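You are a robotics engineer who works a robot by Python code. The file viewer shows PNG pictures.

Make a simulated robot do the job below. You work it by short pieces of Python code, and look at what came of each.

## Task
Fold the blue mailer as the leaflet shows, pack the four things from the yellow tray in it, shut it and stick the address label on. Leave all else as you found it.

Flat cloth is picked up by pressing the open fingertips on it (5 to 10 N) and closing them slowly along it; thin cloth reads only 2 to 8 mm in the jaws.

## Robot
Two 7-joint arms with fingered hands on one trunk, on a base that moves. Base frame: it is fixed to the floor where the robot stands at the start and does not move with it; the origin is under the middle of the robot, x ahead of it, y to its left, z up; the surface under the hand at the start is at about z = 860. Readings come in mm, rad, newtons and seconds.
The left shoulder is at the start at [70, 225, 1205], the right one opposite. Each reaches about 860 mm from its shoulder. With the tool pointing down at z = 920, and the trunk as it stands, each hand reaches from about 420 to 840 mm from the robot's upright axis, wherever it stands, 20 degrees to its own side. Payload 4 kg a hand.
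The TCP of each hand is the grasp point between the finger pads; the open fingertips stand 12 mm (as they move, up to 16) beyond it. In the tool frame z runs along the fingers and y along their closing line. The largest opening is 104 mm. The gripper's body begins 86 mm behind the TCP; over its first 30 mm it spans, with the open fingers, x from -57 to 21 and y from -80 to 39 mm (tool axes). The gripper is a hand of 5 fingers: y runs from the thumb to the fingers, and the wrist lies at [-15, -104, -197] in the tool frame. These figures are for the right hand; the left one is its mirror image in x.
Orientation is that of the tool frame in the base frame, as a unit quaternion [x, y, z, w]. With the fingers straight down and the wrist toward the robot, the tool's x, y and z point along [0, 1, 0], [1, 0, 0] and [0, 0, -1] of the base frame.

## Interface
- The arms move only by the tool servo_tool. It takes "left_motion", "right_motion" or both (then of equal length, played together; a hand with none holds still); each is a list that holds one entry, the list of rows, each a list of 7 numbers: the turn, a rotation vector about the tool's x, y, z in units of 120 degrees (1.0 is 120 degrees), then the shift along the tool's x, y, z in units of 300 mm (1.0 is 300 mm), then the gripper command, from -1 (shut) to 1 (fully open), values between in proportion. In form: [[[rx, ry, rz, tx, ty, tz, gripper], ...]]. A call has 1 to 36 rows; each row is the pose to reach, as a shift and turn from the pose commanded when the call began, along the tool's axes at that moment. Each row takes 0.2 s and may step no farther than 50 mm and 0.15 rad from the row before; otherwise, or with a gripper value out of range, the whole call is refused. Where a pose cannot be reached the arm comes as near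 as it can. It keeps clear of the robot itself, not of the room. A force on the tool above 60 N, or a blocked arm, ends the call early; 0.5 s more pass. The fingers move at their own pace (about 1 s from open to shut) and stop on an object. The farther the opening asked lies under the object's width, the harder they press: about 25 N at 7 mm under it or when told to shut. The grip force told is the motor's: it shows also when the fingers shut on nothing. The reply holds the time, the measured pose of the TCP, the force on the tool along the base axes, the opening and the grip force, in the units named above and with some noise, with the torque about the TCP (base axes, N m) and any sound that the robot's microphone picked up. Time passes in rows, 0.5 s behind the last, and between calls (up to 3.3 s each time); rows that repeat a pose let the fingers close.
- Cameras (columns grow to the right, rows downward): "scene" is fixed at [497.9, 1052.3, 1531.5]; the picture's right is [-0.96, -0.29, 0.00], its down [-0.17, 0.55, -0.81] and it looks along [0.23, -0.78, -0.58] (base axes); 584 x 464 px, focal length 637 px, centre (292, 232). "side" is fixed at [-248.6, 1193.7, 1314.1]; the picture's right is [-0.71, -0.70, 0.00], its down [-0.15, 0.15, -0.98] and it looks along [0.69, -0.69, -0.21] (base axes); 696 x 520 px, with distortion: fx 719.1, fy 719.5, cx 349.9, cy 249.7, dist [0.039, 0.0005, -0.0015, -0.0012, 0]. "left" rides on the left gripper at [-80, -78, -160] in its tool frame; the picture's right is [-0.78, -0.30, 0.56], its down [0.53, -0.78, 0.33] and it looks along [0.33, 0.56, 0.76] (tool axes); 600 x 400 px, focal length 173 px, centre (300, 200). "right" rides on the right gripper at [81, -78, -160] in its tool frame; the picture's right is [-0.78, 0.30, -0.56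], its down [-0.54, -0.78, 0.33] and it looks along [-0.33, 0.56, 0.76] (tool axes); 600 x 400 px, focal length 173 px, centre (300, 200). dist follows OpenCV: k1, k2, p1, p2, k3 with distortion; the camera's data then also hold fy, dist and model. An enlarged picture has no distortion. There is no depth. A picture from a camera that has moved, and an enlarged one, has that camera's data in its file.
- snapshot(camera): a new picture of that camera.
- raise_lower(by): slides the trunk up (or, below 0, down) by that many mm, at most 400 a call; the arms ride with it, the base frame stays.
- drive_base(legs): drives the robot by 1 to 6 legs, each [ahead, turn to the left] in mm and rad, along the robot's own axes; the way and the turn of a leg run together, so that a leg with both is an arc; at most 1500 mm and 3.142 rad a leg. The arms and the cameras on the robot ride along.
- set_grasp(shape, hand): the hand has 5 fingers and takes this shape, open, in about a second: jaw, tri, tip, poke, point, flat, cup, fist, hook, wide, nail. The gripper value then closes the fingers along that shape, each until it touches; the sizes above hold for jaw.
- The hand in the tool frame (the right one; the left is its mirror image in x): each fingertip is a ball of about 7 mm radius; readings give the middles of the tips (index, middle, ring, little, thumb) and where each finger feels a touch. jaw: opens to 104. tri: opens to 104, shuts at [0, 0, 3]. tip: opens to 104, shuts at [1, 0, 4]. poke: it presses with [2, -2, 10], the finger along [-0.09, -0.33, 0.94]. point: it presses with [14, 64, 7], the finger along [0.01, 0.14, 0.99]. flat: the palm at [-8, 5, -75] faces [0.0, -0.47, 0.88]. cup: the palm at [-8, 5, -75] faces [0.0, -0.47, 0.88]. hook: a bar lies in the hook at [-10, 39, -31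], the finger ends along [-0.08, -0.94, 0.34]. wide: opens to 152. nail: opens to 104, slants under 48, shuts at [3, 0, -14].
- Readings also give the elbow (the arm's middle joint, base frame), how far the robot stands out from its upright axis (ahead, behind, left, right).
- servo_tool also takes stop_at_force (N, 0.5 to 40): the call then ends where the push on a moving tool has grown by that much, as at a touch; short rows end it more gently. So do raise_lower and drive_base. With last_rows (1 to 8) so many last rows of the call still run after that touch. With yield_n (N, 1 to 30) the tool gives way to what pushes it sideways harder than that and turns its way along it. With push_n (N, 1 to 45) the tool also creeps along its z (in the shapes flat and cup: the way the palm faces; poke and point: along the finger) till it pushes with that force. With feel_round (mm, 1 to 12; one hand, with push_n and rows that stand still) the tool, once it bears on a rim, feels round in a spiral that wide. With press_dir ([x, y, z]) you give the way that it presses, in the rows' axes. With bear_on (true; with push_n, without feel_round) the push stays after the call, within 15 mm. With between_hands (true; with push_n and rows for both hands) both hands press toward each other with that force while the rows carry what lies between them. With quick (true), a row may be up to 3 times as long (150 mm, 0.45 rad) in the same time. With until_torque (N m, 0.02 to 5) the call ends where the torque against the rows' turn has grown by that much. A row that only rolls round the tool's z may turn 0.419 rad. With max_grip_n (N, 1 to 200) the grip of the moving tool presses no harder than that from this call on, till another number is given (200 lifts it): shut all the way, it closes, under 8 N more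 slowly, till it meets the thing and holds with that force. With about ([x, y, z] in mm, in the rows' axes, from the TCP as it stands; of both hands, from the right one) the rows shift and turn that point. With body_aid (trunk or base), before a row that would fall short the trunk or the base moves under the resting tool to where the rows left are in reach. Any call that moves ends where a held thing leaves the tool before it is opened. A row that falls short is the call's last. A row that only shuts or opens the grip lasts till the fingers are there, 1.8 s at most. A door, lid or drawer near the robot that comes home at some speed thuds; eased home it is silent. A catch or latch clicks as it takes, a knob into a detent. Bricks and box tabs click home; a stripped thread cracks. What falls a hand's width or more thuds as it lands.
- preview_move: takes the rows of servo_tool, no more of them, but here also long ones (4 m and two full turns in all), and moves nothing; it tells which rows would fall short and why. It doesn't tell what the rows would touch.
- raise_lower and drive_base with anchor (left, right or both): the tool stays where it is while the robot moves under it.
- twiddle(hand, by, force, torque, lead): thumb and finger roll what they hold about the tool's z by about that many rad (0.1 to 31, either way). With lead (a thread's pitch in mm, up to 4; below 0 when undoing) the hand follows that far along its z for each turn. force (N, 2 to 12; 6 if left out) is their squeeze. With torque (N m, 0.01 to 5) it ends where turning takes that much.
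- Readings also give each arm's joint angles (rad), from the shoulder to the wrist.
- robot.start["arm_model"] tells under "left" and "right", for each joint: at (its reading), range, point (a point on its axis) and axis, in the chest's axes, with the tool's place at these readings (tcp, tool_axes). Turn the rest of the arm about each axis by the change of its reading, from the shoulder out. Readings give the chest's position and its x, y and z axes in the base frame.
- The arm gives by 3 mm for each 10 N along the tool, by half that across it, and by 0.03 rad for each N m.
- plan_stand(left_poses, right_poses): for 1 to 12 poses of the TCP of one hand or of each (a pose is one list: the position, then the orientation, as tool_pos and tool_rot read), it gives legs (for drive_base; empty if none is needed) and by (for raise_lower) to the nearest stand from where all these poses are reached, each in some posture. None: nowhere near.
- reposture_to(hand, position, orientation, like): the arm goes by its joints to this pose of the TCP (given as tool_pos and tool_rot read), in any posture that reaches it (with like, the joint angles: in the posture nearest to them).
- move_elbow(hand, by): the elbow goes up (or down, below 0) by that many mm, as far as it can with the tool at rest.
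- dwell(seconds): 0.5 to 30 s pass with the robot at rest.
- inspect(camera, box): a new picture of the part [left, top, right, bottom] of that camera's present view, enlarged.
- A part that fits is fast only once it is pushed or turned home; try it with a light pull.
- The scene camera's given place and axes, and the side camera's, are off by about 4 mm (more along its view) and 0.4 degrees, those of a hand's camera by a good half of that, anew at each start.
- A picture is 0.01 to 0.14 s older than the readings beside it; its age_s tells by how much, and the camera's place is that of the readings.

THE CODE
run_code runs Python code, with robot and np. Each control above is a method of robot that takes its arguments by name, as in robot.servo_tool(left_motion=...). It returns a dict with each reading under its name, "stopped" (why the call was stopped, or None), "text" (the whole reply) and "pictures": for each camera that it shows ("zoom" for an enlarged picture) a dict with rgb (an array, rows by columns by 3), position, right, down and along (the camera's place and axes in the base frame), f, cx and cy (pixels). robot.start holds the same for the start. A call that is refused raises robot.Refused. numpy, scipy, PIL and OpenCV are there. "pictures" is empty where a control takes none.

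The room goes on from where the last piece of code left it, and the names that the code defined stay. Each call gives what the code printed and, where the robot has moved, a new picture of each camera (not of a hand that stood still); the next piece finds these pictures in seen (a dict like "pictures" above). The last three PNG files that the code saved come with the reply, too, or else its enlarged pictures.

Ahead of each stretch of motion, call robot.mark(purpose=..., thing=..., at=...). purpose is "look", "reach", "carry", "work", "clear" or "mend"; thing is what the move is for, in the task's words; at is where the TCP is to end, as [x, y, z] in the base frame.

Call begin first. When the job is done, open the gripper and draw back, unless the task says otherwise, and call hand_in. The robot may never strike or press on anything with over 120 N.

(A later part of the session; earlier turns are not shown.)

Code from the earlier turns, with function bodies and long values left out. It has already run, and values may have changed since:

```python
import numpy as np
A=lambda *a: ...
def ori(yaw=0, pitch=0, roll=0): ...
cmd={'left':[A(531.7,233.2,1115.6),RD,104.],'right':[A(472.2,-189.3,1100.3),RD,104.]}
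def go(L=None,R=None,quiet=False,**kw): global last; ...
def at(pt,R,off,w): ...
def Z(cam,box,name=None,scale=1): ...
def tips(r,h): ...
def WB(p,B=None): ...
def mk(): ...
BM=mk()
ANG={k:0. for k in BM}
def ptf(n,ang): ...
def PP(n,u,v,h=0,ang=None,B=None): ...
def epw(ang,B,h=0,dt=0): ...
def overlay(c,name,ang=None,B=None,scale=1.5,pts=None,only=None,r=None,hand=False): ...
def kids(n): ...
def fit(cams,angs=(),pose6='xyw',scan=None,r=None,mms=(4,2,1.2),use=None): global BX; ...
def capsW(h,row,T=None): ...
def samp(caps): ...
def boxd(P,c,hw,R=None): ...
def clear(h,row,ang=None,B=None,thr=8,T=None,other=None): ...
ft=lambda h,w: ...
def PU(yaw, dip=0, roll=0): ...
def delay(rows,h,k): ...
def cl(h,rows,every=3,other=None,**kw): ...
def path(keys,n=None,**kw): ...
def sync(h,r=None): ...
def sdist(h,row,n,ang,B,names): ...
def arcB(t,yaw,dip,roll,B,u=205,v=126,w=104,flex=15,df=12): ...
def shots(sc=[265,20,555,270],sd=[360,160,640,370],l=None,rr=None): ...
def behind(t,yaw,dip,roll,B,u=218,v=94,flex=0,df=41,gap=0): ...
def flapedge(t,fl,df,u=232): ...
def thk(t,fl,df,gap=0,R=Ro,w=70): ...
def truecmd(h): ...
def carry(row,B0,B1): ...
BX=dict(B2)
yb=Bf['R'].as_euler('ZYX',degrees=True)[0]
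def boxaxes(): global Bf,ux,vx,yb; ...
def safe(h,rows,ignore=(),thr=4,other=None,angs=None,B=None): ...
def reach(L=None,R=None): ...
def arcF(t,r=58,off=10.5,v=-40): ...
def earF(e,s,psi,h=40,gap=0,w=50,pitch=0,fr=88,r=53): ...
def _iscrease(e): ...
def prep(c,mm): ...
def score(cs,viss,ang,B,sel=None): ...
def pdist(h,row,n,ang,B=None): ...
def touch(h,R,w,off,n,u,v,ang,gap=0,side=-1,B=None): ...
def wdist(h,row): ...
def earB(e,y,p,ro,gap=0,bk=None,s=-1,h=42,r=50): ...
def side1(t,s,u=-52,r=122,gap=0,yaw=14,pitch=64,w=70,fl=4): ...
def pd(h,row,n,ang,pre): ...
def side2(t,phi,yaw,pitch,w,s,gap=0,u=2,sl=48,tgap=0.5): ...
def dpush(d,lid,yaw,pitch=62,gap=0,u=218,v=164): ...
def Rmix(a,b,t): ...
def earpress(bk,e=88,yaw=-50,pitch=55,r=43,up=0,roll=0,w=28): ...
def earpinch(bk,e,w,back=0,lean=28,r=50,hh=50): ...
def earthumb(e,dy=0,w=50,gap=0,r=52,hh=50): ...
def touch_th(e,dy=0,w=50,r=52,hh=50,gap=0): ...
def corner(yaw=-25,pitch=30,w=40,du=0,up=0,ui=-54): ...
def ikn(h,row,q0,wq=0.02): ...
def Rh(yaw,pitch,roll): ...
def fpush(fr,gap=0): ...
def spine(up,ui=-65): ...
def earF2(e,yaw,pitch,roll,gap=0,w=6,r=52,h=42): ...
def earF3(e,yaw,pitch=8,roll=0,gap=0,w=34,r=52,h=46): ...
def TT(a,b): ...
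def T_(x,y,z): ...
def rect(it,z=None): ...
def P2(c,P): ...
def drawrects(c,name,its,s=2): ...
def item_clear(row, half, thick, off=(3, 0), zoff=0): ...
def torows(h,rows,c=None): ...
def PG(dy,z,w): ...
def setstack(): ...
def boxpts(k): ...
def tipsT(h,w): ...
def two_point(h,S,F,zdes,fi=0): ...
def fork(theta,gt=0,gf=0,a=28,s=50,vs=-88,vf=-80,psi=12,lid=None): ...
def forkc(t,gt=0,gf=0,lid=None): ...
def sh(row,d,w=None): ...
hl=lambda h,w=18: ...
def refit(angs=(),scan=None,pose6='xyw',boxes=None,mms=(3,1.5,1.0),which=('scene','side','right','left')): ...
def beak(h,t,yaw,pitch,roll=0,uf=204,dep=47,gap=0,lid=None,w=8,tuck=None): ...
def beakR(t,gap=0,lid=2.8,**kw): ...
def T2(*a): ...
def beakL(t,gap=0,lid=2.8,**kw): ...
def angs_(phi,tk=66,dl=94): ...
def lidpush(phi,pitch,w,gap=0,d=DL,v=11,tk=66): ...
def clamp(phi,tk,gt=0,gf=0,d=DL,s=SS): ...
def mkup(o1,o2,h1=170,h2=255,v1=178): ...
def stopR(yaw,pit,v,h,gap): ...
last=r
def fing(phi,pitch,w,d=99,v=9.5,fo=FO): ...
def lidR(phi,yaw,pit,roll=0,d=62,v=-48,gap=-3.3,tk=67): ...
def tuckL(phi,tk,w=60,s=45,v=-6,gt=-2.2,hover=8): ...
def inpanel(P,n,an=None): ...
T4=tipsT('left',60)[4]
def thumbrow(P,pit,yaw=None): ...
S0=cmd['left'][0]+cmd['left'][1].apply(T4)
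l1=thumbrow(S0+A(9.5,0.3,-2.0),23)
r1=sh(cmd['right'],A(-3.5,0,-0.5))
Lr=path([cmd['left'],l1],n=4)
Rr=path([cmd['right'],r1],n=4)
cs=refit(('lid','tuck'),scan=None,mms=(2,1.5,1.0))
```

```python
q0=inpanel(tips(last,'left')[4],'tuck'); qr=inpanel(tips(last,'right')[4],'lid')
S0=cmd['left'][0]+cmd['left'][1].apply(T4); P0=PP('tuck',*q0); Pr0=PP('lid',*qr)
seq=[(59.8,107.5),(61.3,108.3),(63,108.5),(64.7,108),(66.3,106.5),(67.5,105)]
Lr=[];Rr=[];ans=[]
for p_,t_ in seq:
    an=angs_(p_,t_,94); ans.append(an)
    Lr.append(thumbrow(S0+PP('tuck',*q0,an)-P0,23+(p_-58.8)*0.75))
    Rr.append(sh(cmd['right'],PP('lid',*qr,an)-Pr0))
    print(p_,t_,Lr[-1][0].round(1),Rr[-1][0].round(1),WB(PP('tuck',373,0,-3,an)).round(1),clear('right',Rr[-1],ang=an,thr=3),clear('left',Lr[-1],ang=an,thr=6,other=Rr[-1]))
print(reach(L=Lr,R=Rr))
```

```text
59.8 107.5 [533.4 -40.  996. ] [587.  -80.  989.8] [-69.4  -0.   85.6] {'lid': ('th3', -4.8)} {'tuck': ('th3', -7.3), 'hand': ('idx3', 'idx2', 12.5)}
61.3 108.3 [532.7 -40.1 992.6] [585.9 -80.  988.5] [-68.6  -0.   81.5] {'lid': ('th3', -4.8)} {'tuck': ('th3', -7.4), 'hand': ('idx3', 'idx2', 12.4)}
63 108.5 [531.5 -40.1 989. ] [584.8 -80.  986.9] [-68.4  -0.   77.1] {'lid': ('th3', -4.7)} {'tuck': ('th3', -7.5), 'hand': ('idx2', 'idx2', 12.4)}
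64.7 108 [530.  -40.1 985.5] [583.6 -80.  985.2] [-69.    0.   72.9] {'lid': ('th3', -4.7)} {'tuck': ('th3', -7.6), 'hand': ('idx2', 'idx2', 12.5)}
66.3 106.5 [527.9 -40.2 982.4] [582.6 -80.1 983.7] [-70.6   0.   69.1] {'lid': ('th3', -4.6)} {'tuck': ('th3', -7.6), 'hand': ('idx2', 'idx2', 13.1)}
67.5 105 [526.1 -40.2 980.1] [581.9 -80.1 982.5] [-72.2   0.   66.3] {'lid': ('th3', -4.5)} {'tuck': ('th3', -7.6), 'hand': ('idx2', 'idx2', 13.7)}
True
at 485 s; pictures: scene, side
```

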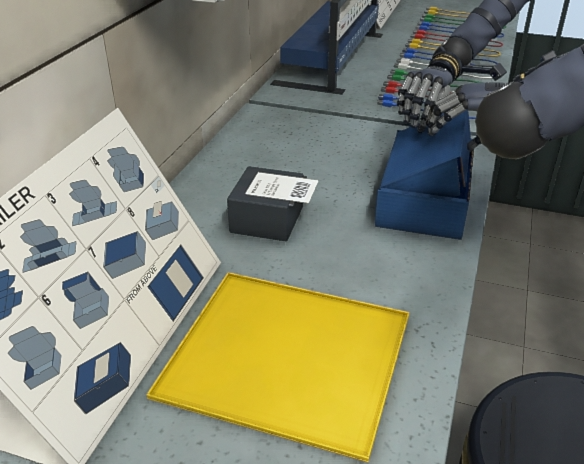

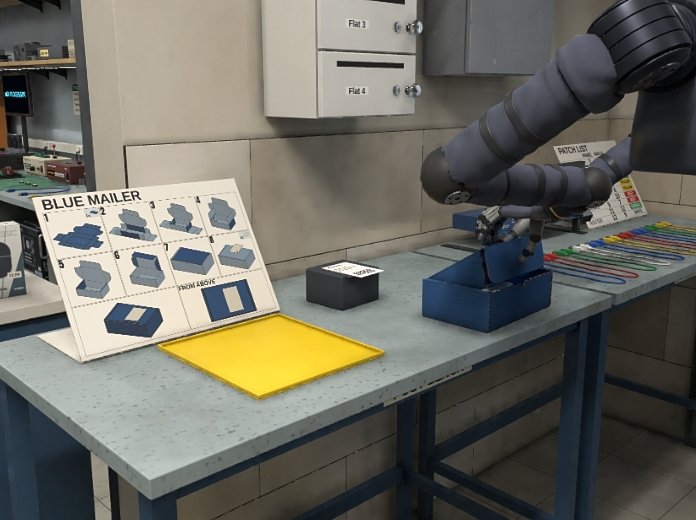

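```python
robot.mark(purpose='work',thing='lid and tuck flap of the blue mailer',at=[float(x) for x in Lr[-1][0]])
r=go(L=Lr+[Lr[-1]],R=Rr+[Rr[-1]])
ANG.update(lid=67.5,tuck=105,dustL=93)
cs=refit(('lid','tuck'),scan=None,mms=(2,1.5,1.0))
overlay(cs[1],'b.png',scale=2); overlay(cs[2],'c.png',scale=1.5); overlay(cs[3],'a.png',scale=1.5)
print('thumbL',inpanel(tips(last,'left')[4],'tuck').round(1),'thumbR',inpanel(tips(last,'right')[4],'lid').round(1),'tip',WB(PP('tuck',373,0,-3)).round(1))
```

```text
t 486.4 stopped: None
  left p [523.4 -39.6 979.2] dp [-2.69  0.62 -0.88] dR [ 0.2  0.4 -0.4] F [-3.8, 1.0, 0.1] T [0.02, 0.04, 0.01] w 59.6 gf 0.1 q [ 0.86  0.17 -1.91  1.92 -0.34 -1.87  1.84]
  right p [583.6 -78.7 983.6] dp [1.69 1.37 1.11] dR [ 0.2 -0.5 -0.1] F [5.2, -1.0, 4.8] T [-0.02, -0.08, -0.01] w 7.4 gf 0.1 q [ 1.01  0.85 -1.8   1.51  0.3   0.69  0.65]
   | left_touch: [-, -, -, -, [-1.1, -32.2, 6.1]]
   | right_touch: [-, -, -, -, [2.8, -14.0, 12.0]]
   | left joints allow a turn about the tool's z of: [2.269, -0.873]
   | right joints allow a turn about the tool's z of: [0.873, -4.014]
box [561.22 -33.05 862.5 ] [1.26 0.   0.  ] {'front': np.float64(92.7), 'back': np.float64(89.5), 'lid': np.float64(67.1), 'tuck': np.float64(109.7), 'feL': np.float64(89.4), 'beL': np.float64(92.8), 'dustL': 93, 'outL': 90, 'spL': 88, 'inL': 92, 'feR': 91, 'beR': 91, 'dustR': 89, 'outR': 90, 'spR': 86, 'inR': 94}
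thumbL [344.   -6.2  -6.5] thumbR [220.2 -51.1  -8.2] tip [-66.6   0.   66.5]
at 486 s; pictures: scene, right, left, side, b.png, c.png, a.png
```

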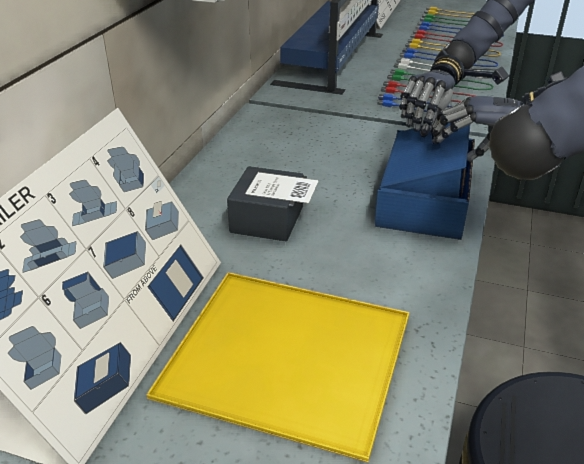

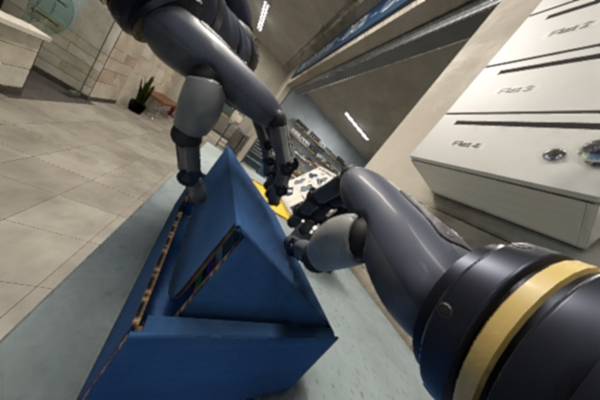

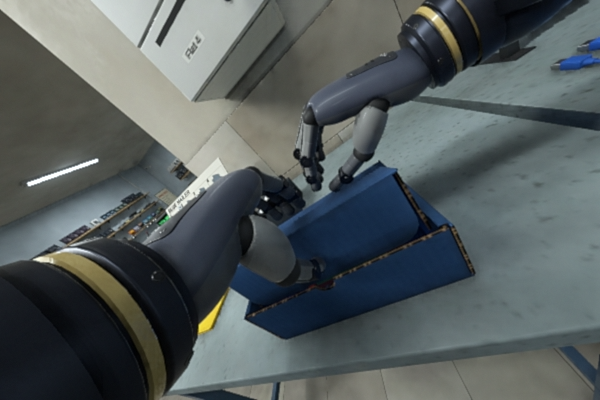

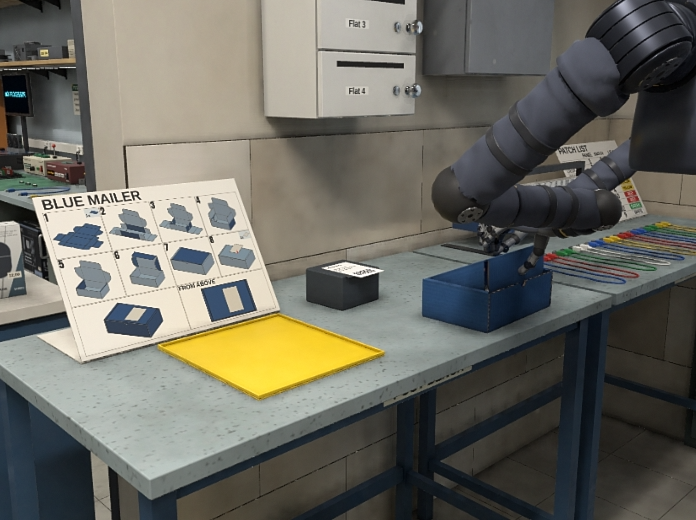

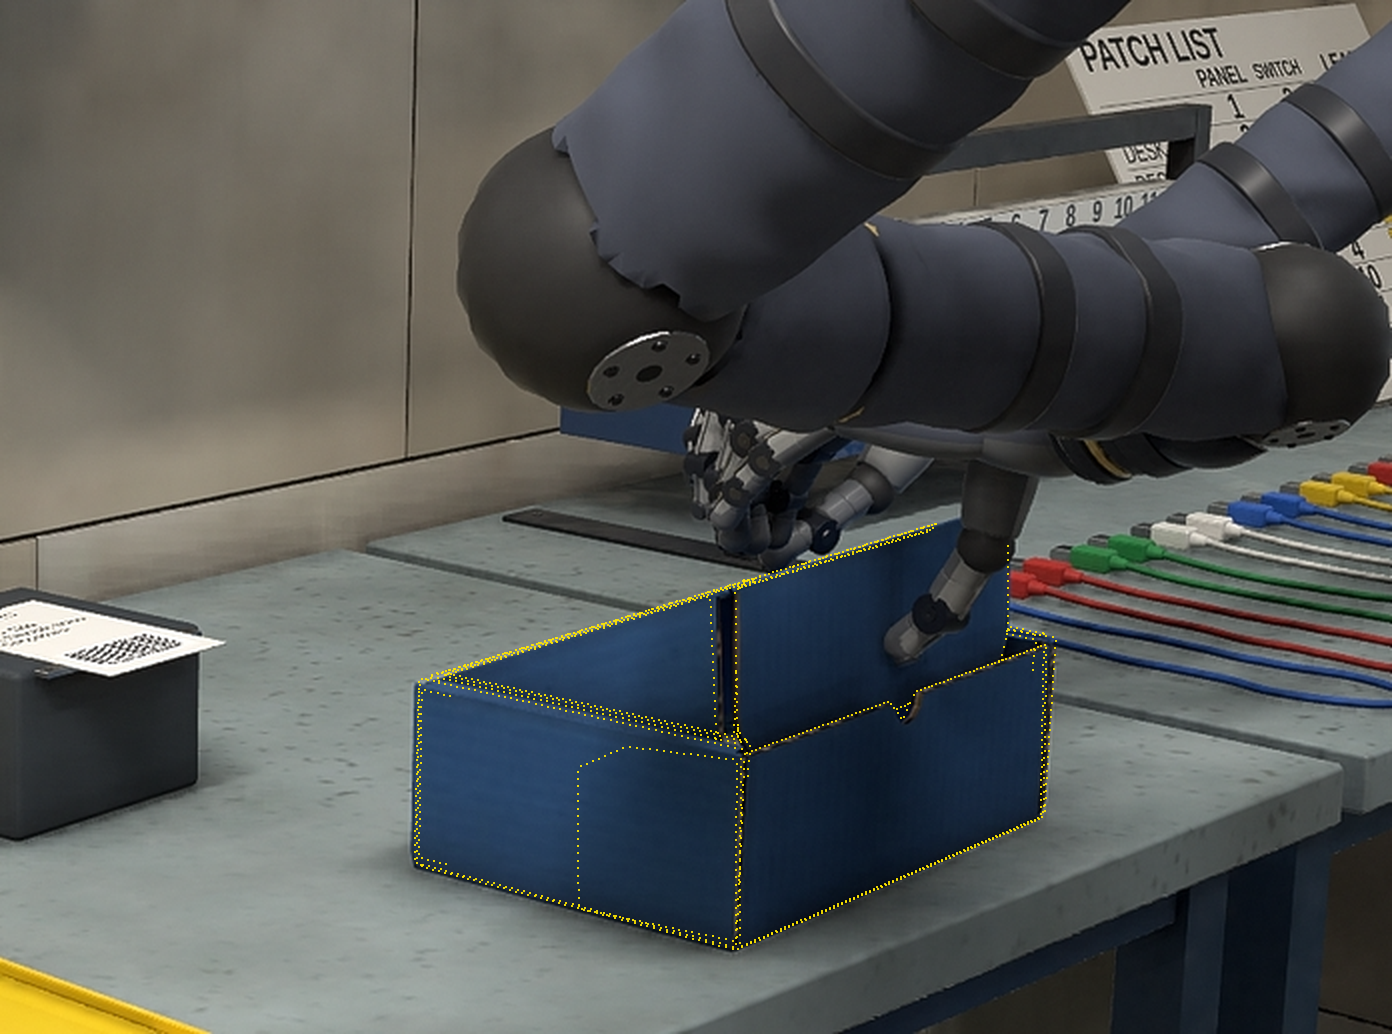

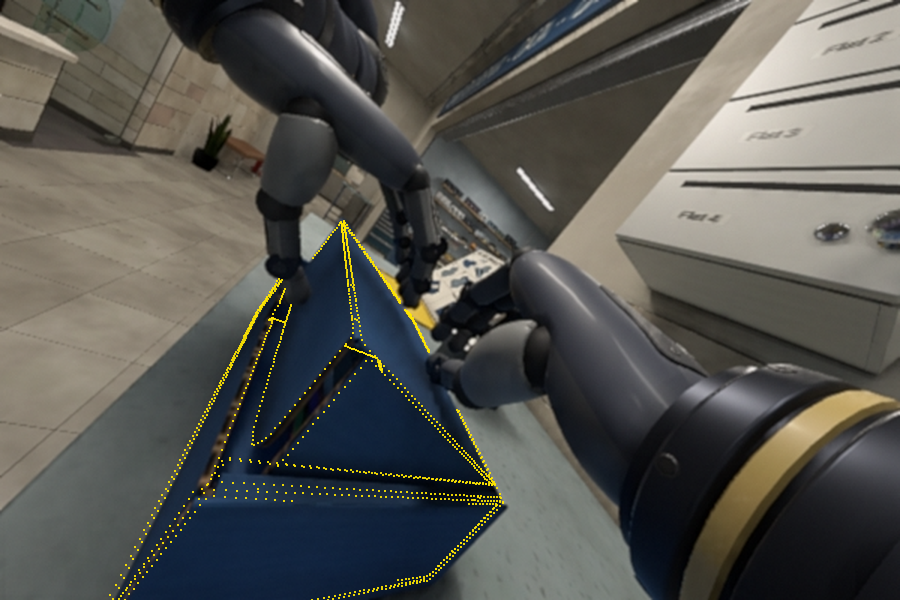

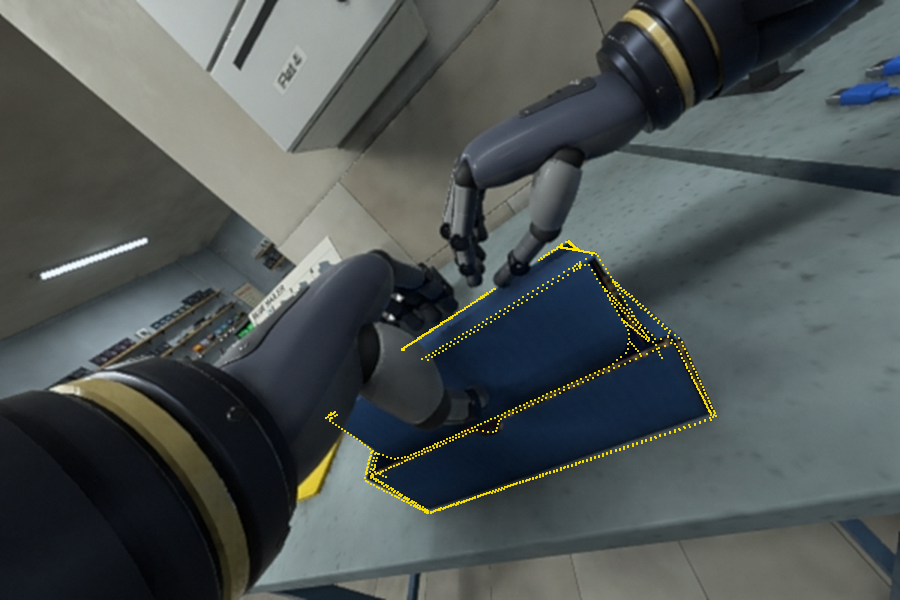

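```python
def tk_of(phi):
    # tuck angle with its tip against the inside of the front wall
    for tk in np.arange(80,115,0.25):
        P=WB(PP('tuck',373,0,-3,angs_(phi,tk,92)))
        if P[0]>=-73.5-(76-P[2])*0.045: return tk
    return 110
def lidL(phi,pit,d=124,v=-2,gap=-2.2):
    an=angs_(phi,tk_of(phi),92)
    row,nm,Q=touch('left',ori(yb,pit),60,tipsT('left',60)[1],'lid',154+d,v,an,gap,-1)
    return list(row),an,nm,Q
for phi,pit in [(69,20),(72,18),(76,15),(80,12),(85,10),(90,8),(91,8)]:
    row,an,nm,Q=lidL(phi,pit)
    print(phi,an['tuck'],row[0].round(1),nm,Q.round(0),clear('left',row,ang=an,thr=12))
print(cmd['left'][0],cmd['right'][0])
```

```text
69 103.25 [490.6 -47.6 983.6] mid3 [278.  -2.  -8.] {'lid': ('mid3', -2.1)}
72 102.25 [487.7 -47.7 978.9] mid3 [278.  -2.  -8.] {'lid': ('mid3', -2.2)}
76 100.25 [484.4 -47.7 972.7] mid3 [278.  -2.  -8.] {'lid': ('mid3', -2.2)}
80 97.75 [481.7 -47.8 966.4] mid3 [278.  -2.  -8.] {'lid': ('mid3', -2.1)}
85 93.75 [479.4 -47.8 957. ] mid3 [278.  -2.  -8.] {'lid': ('mid3', -2.1)}
90 88.75 [478.  -47.9 947.5] mid3 [278.  -2.  -8.] {'lid': ('mid3', -2.1)}
91 87.75 [477.9 -47.9 945.3] mid3 [278.  -2.  -8.] {'lid': ('mid3', -2.1)}
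[526.09 -40.22 980.08] [581.91 -80.07 982.49]
at 486 s; pictures: none, as the robot has not moved
```

```python
L0=cmd['left']; R0=cmd['right']
k1=thumbrow(L0[0]+L0[1].apply(T4)+A(-9,0,1),28.5)
k2=thumbrow(L0[0]+L0[1].apply(T4)+A(-20,-2,6),26)
k3=lidL(69,22,v=2,gap=1.0)[0]
seq=[(70.5,19),(74,16),(78,13),(82,11),(86,9),(89,8)]
Lr=[k1,k2,k3]+[lidL(p_,q_,v=2)[0] for p_,q_ in seq]
an69=angs_(69,tk_of(69),92)
ans=[angs_(68,104,92),an69,an69]+[lidL(p_,q_)[1] for p_,q_ in seq]
ra=sh(R0,A(1.0,0,-1.0)); rb=sh(R0,A(1.5,0,-2.0))
Rr=[ra,rb,rb,rb]+path([rb,sh(rb,A(4,-10,12)),sh(rb,A(10,-75,35))],n=5)
for l_,r_,an in zip(Lr,Rr,ans): print(l_[0].round(1),r_[0].round(1),clear('left',l_,ang=an,thr=6,other=r_),clear('right',r_,ang=an,thr=4))
if reach(L=Lr,R=Rr):
    robot.mark(purpose='work',thing='lid of the blue mailer',at=[float(x) for x in Lr[-1][0]])
    r=go(L=Lr+[Lr[-1]],R=Rr+[Rr[-1]])
    ANG.update(lid=88,tuck=tk_of(88),dustL=91)
    cs=refit(('lid',),scan=None,mms=(2,1.5,1.0))
    overlay(cs[1],'b.png',scale=2); overlay(cs[2],'c.png',scale=1.5); overlay(cs[0],'a.png',scale=1.5)
```

```text
[517.5 -40.2 980.5] [582.9 -80.1 981.5] {'tuck': ('th3', -0.2), 'hand': ('idx2', 'idx2', 19.7)} {'lid': ('th3', -4.1)}
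[507.3 -42.2 984.1] [583.4 -80.1 980.5] {} {'lid': ('th3', -3.7)}
[492.  -43.6 985.3] [583.4 -80.1 980.5] {'lid': ('mid3', 1.0)} {'lid': ('th3', -3.7)}
[489.  -43.6 981.3] [583.4 -80.1 980.5] {'lid': ('mid3', -2.2)} {'lid': ('th3', -2.0)}
[485.8 -43.7 976.1] [586.5 -86.9 989.7] {'lid': ('mid3', -2.2)} {}
[482.8 -43.8 969.8] [ 589.6 -102.4 1000.4] {'lid': ('mid3', -2.2)} {}
[480.6 -43.8 962.8] [ 591.9 -120.6 1009.2] {'lid': ('mid3', -2.1)} {}
[478.9 -43.9 955.5] [ 593.2 -141.9 1014.6] {'lid': ('mid3', -2.1)} {}
[478.1 -43.9 949.7] [ 593.4 -155.1 1015.5] {'lid': ('mid3', -2.1)} {}
t 488.6 stopped: None
  left p [475.8 -44.4 950.3] dp [-2.34 -0.52  0.63] dR [ 0.2 -0.3 -0. ] F [0.9, -0.5, 2.0] T [-0.01, -0.05, -0.02] w 61.0 gf 0.0 q [ 0.69  0.21 -1.66  1.97 -0.12 -1.79  1.64]
  right p [ 594.8 -155.5 1014.5] dp [ 1.39 -0.43 -0.99] dR [ 0.2 -0.2  0. ] F [-0.5, 0.0, -1.0] T [0.01, 0.0, 0.0] w 6.5 gf 0.2 q [ 1.1   0.99 -1.83  1.49  0.23  0.85  0.78]
   | left_touch: [-, [8.0, 36.9, 12.3], -, -, -]
   | left joints allow a turn about the tool's z of: [1.92, -0.698]
   | right joints allow a turn about the tool's z of: [0.873, -4.189]
box [559.54 -33.55 862.5 ] [1.04 0.   0.  ] {'front': np.float64(92.7), 'back': np.float64(89.5), 'lid': np.float64(90.2), 'tuck': np.float64(91.0), 'feL': np.float64(89.4), 'beL': np.float64(92.8), 'dustL': 91, 'outL': 90, 'spL': 88, 'inL': 92, 'feR': 91, 'beR': 91, 'dustR': 89, 'outR': 90, 'spR': 86, 'inR': 94}
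at 489 s; pictures: scene, right, left, side, b.png, c.png, a.png
```

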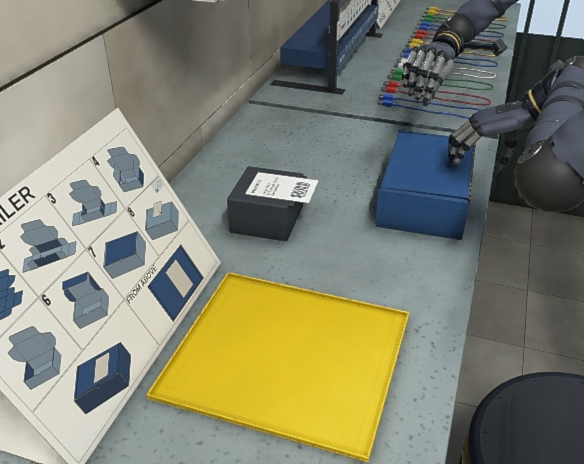

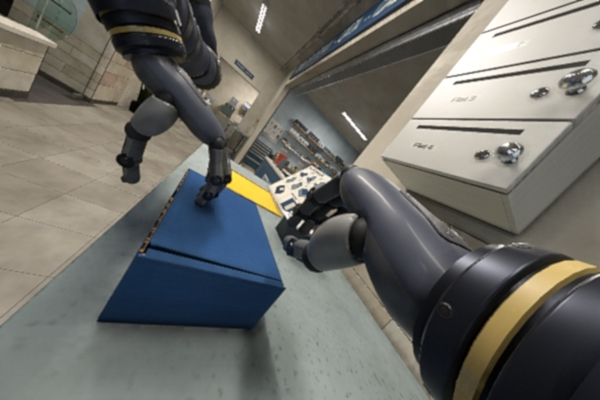

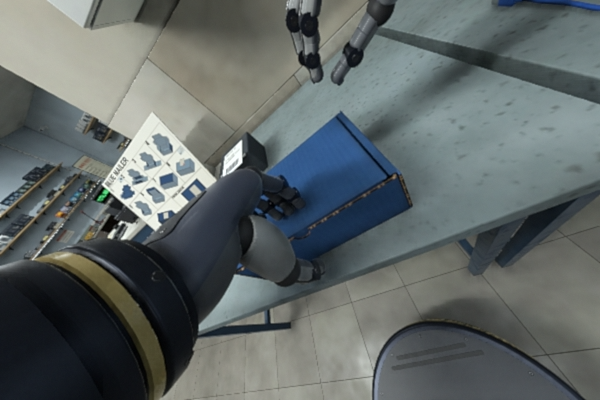

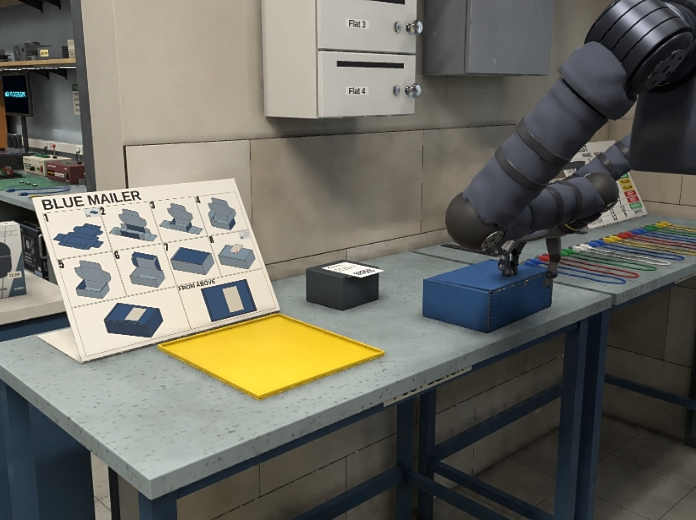

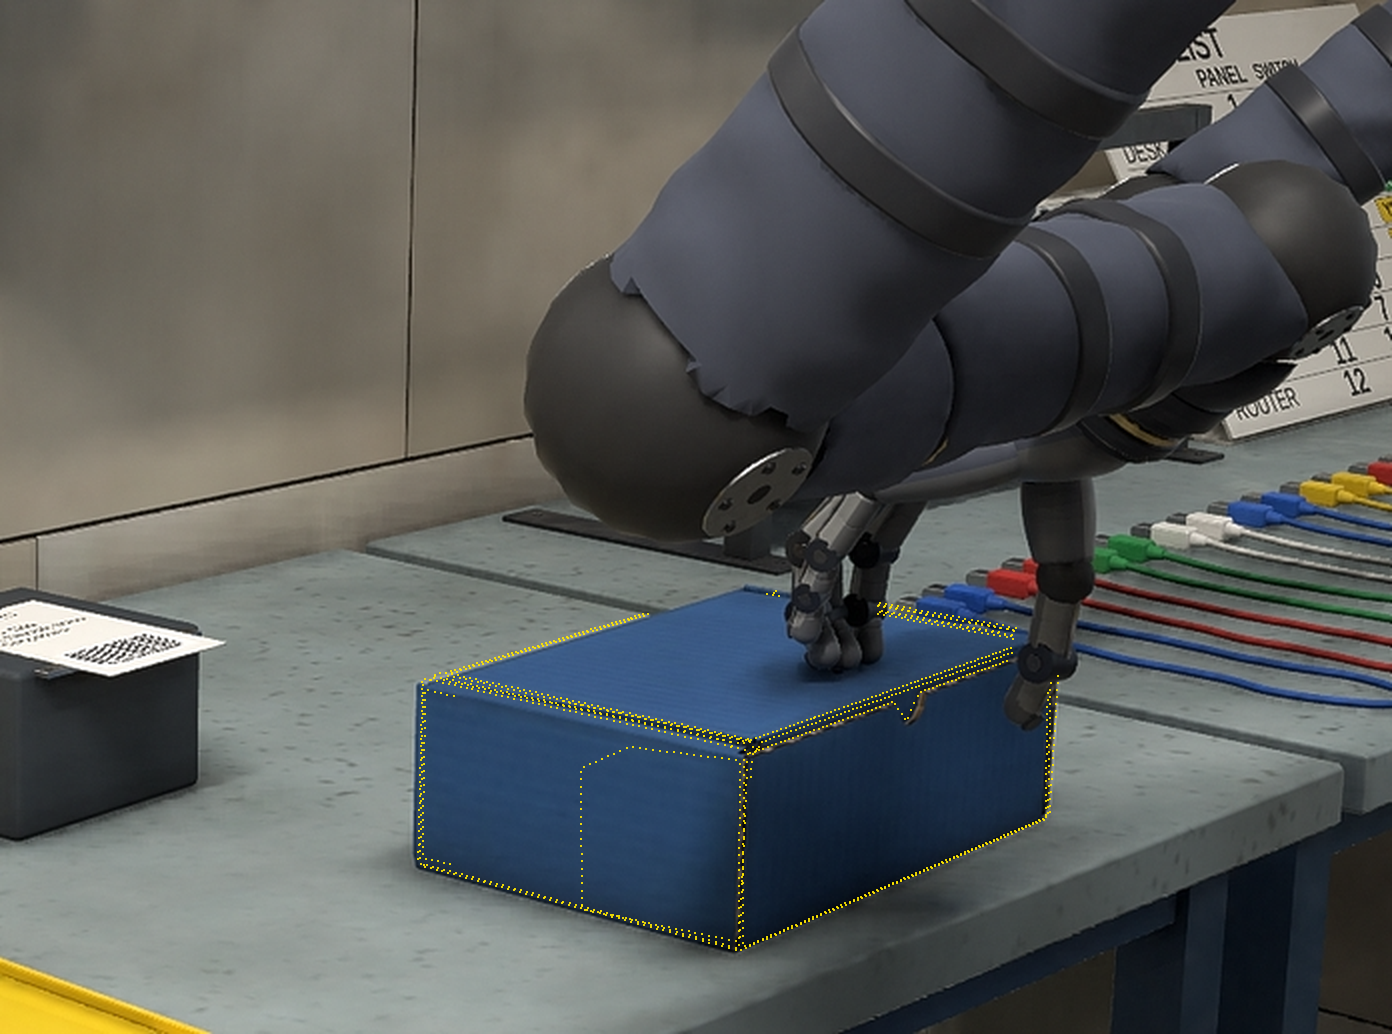

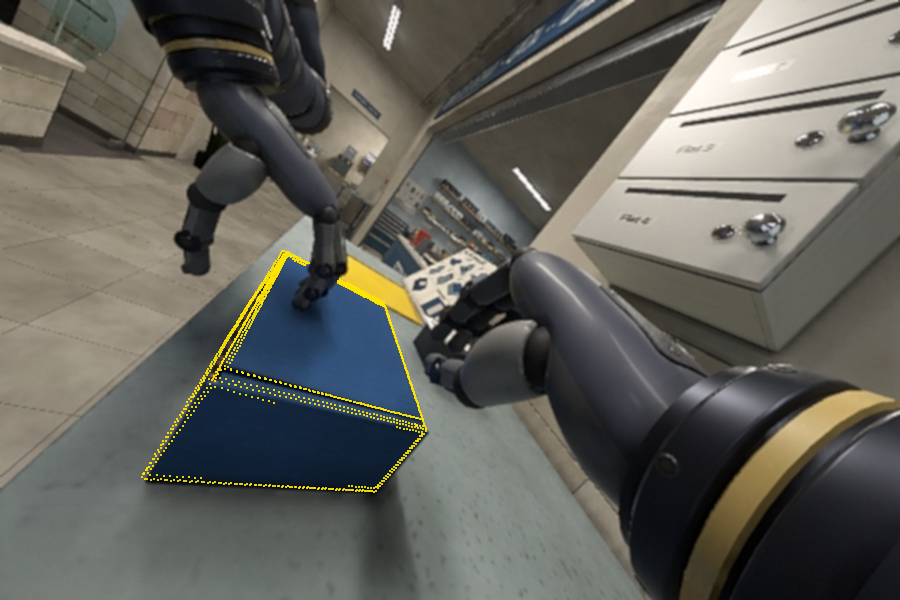

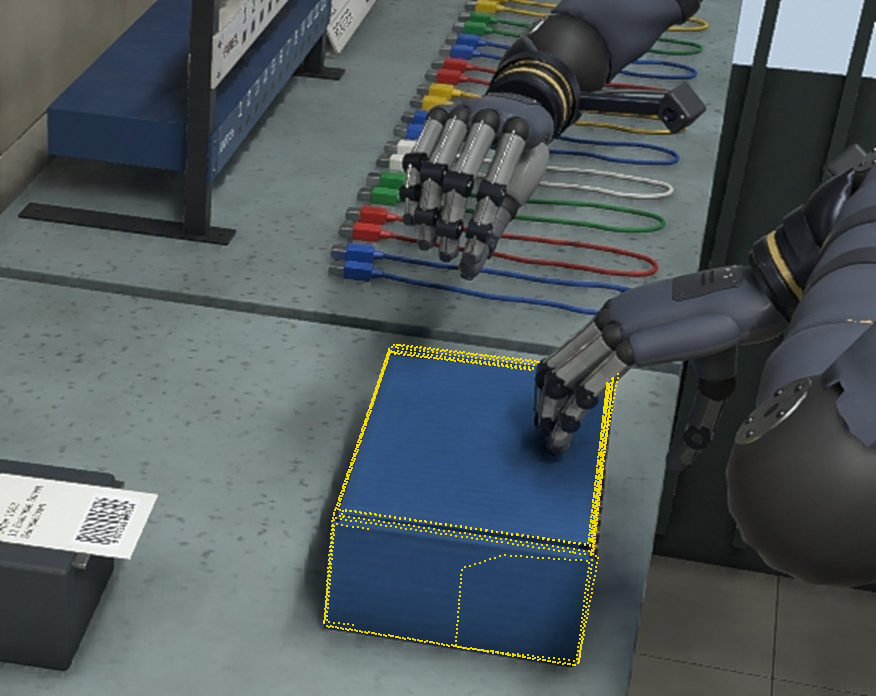

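```python
print(last['left_elbow'])
L0=cmd['left']
Lr=[sh(L0,A(0,0,-d)) for d in (1.5,3,4.5,6,7.5,9)]
robot.mark(purpose='work',thing='lid of the blue mailer',at=[float(x) for x in Lr[-1][0]])
r=go(L=Lr,stop_at_force=8)
cs=refit(('lid',),scan=None,mms=(2,1.5,1.0))
Z('side',[410,240,570,345],'b.png',2); Z('right',[80,150,320,340],'c.png',2)
```

```text
[390.6, 273.9, 1114.5]
t 490.1 stopped: None
  left p [475.5 -42.5 943.1] dp [-2.64  1.38  2.43] dR [-0.  -0.5  0. ] F [-0.8, -0.3, 5.4] T [0.08, -0.17, 0.0] w 60.2 gf 0.1 q [ 0.68  0.21 -1.66  1.96 -0.13 -1.77  1.65]
  right p [ 595.2 -155.5 1014.2] dp [ 1.79 -0.43 -1.29] dR [ 0.2 -0.2  0. ] F [-1.0, 0.5, 0.5] T [-0.01, -0.03, -0.01] w 6.5 gf 0.1 q [ 1.1   0.99 -1.83  1.49  0.23  0.85  0.78]
   | left_touch: [-, [9.6, 35.8, 11.4], -, -, -]
   | left joints allow a turn about the tool's z of: [1.92, -0.698]
box [560.03 -32.84 862.5 ] [1.33 0.   0.  ] {'front': np.float64(92.7), 'back': np.float64(89.5), 'lid': np.float64(90.8), 'tuck': np.float64(91.0), 'feL': np.float64(89.4), 'beL': np.float64(92.8), 'dustL': 91, 'outL': 90, 'spL': 88, 'inL': 92, 'feR': 91, 'beR': 91, 'dustR': 89, 'outR': 90, 'spR': 86, 'inR': 94}
at 490 s; pictures: scene, left, side, b.png, c.png
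```

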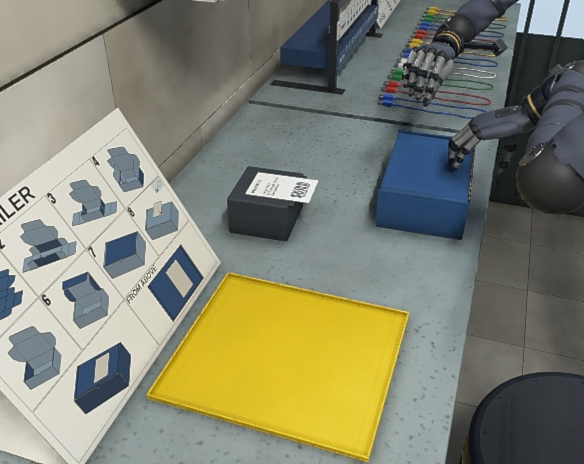

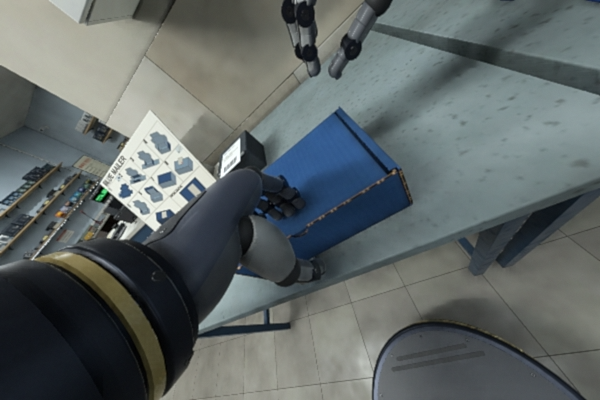

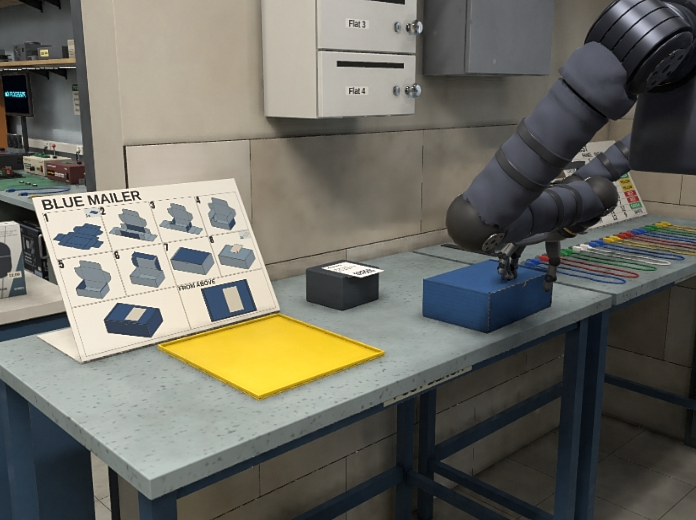

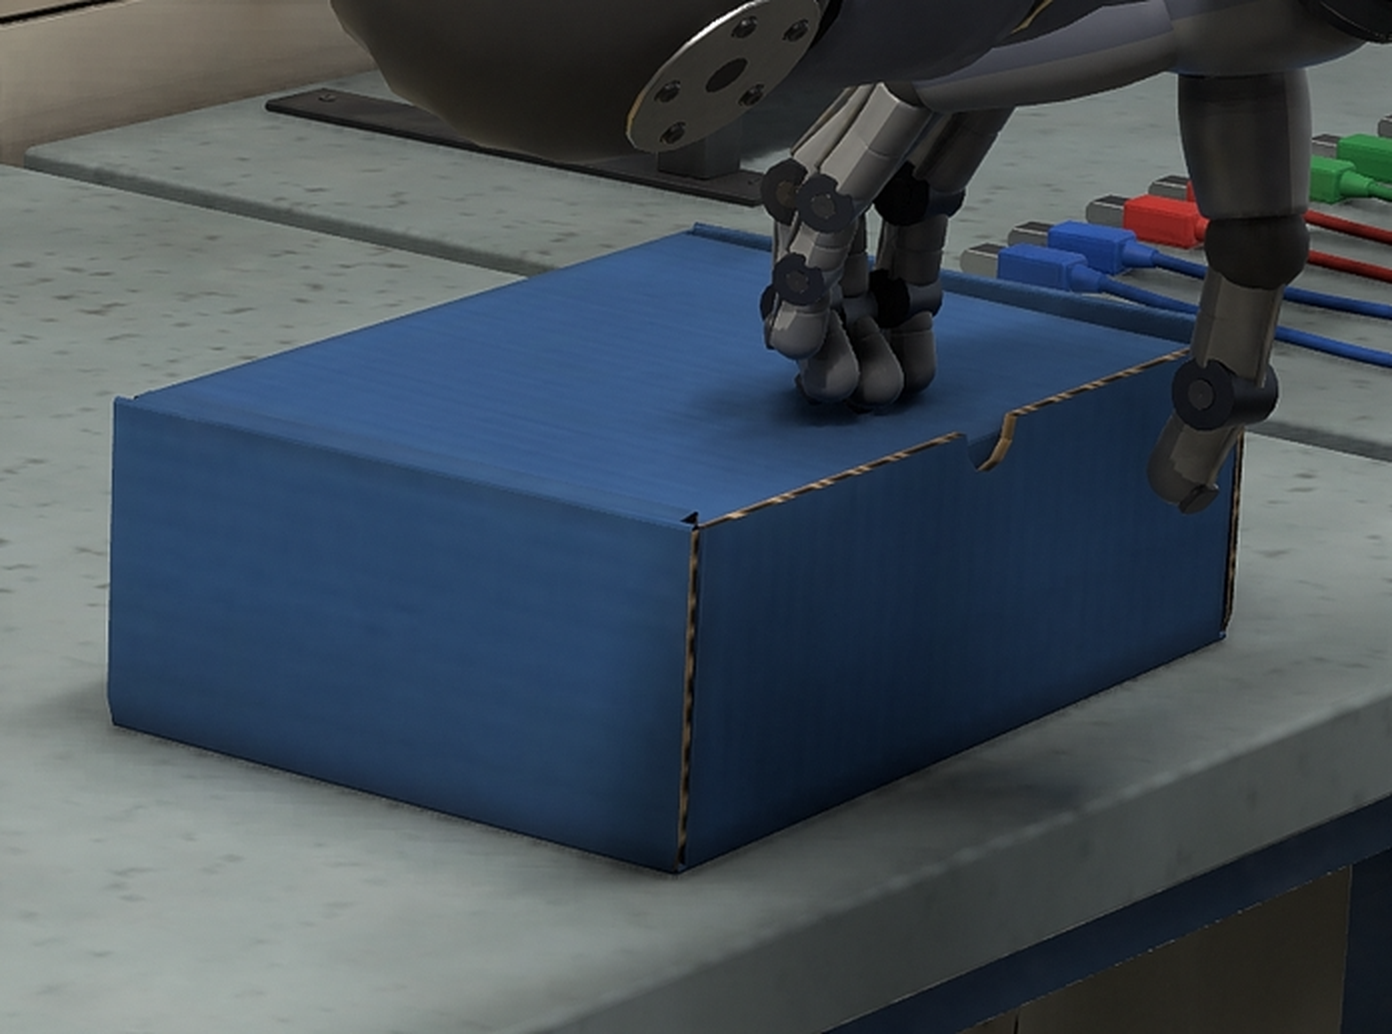

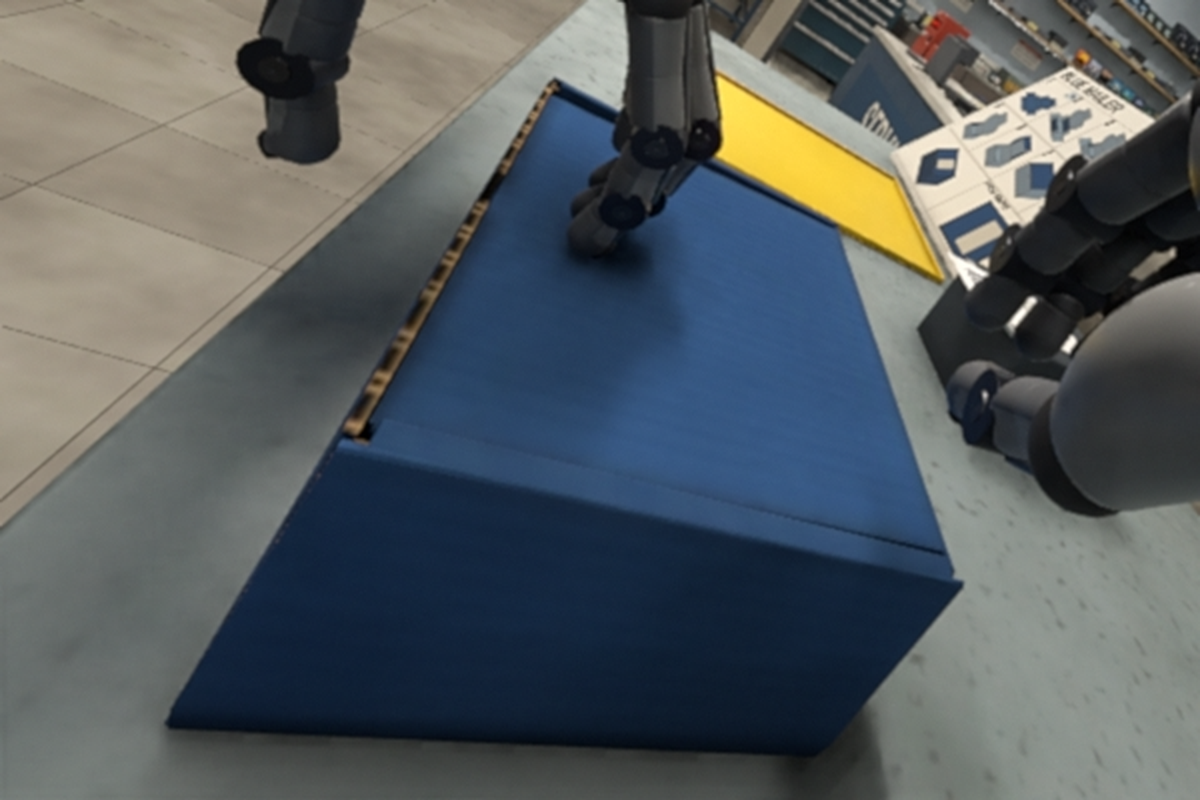

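```python
cS=Z('scene',[215,150,335,250],'a.png',2)
cD=Z('side',[295,245,395,320],'b.png',2)
cF=Z('side',[90,235,290,345],'c.png',2)
print(cS['rgb'].shape,cD['rgb'].shape)
```

```text
(464, 584, 3) (517, 696, 3)
at 490 s; pictures: a.png, b.png, c.png
```

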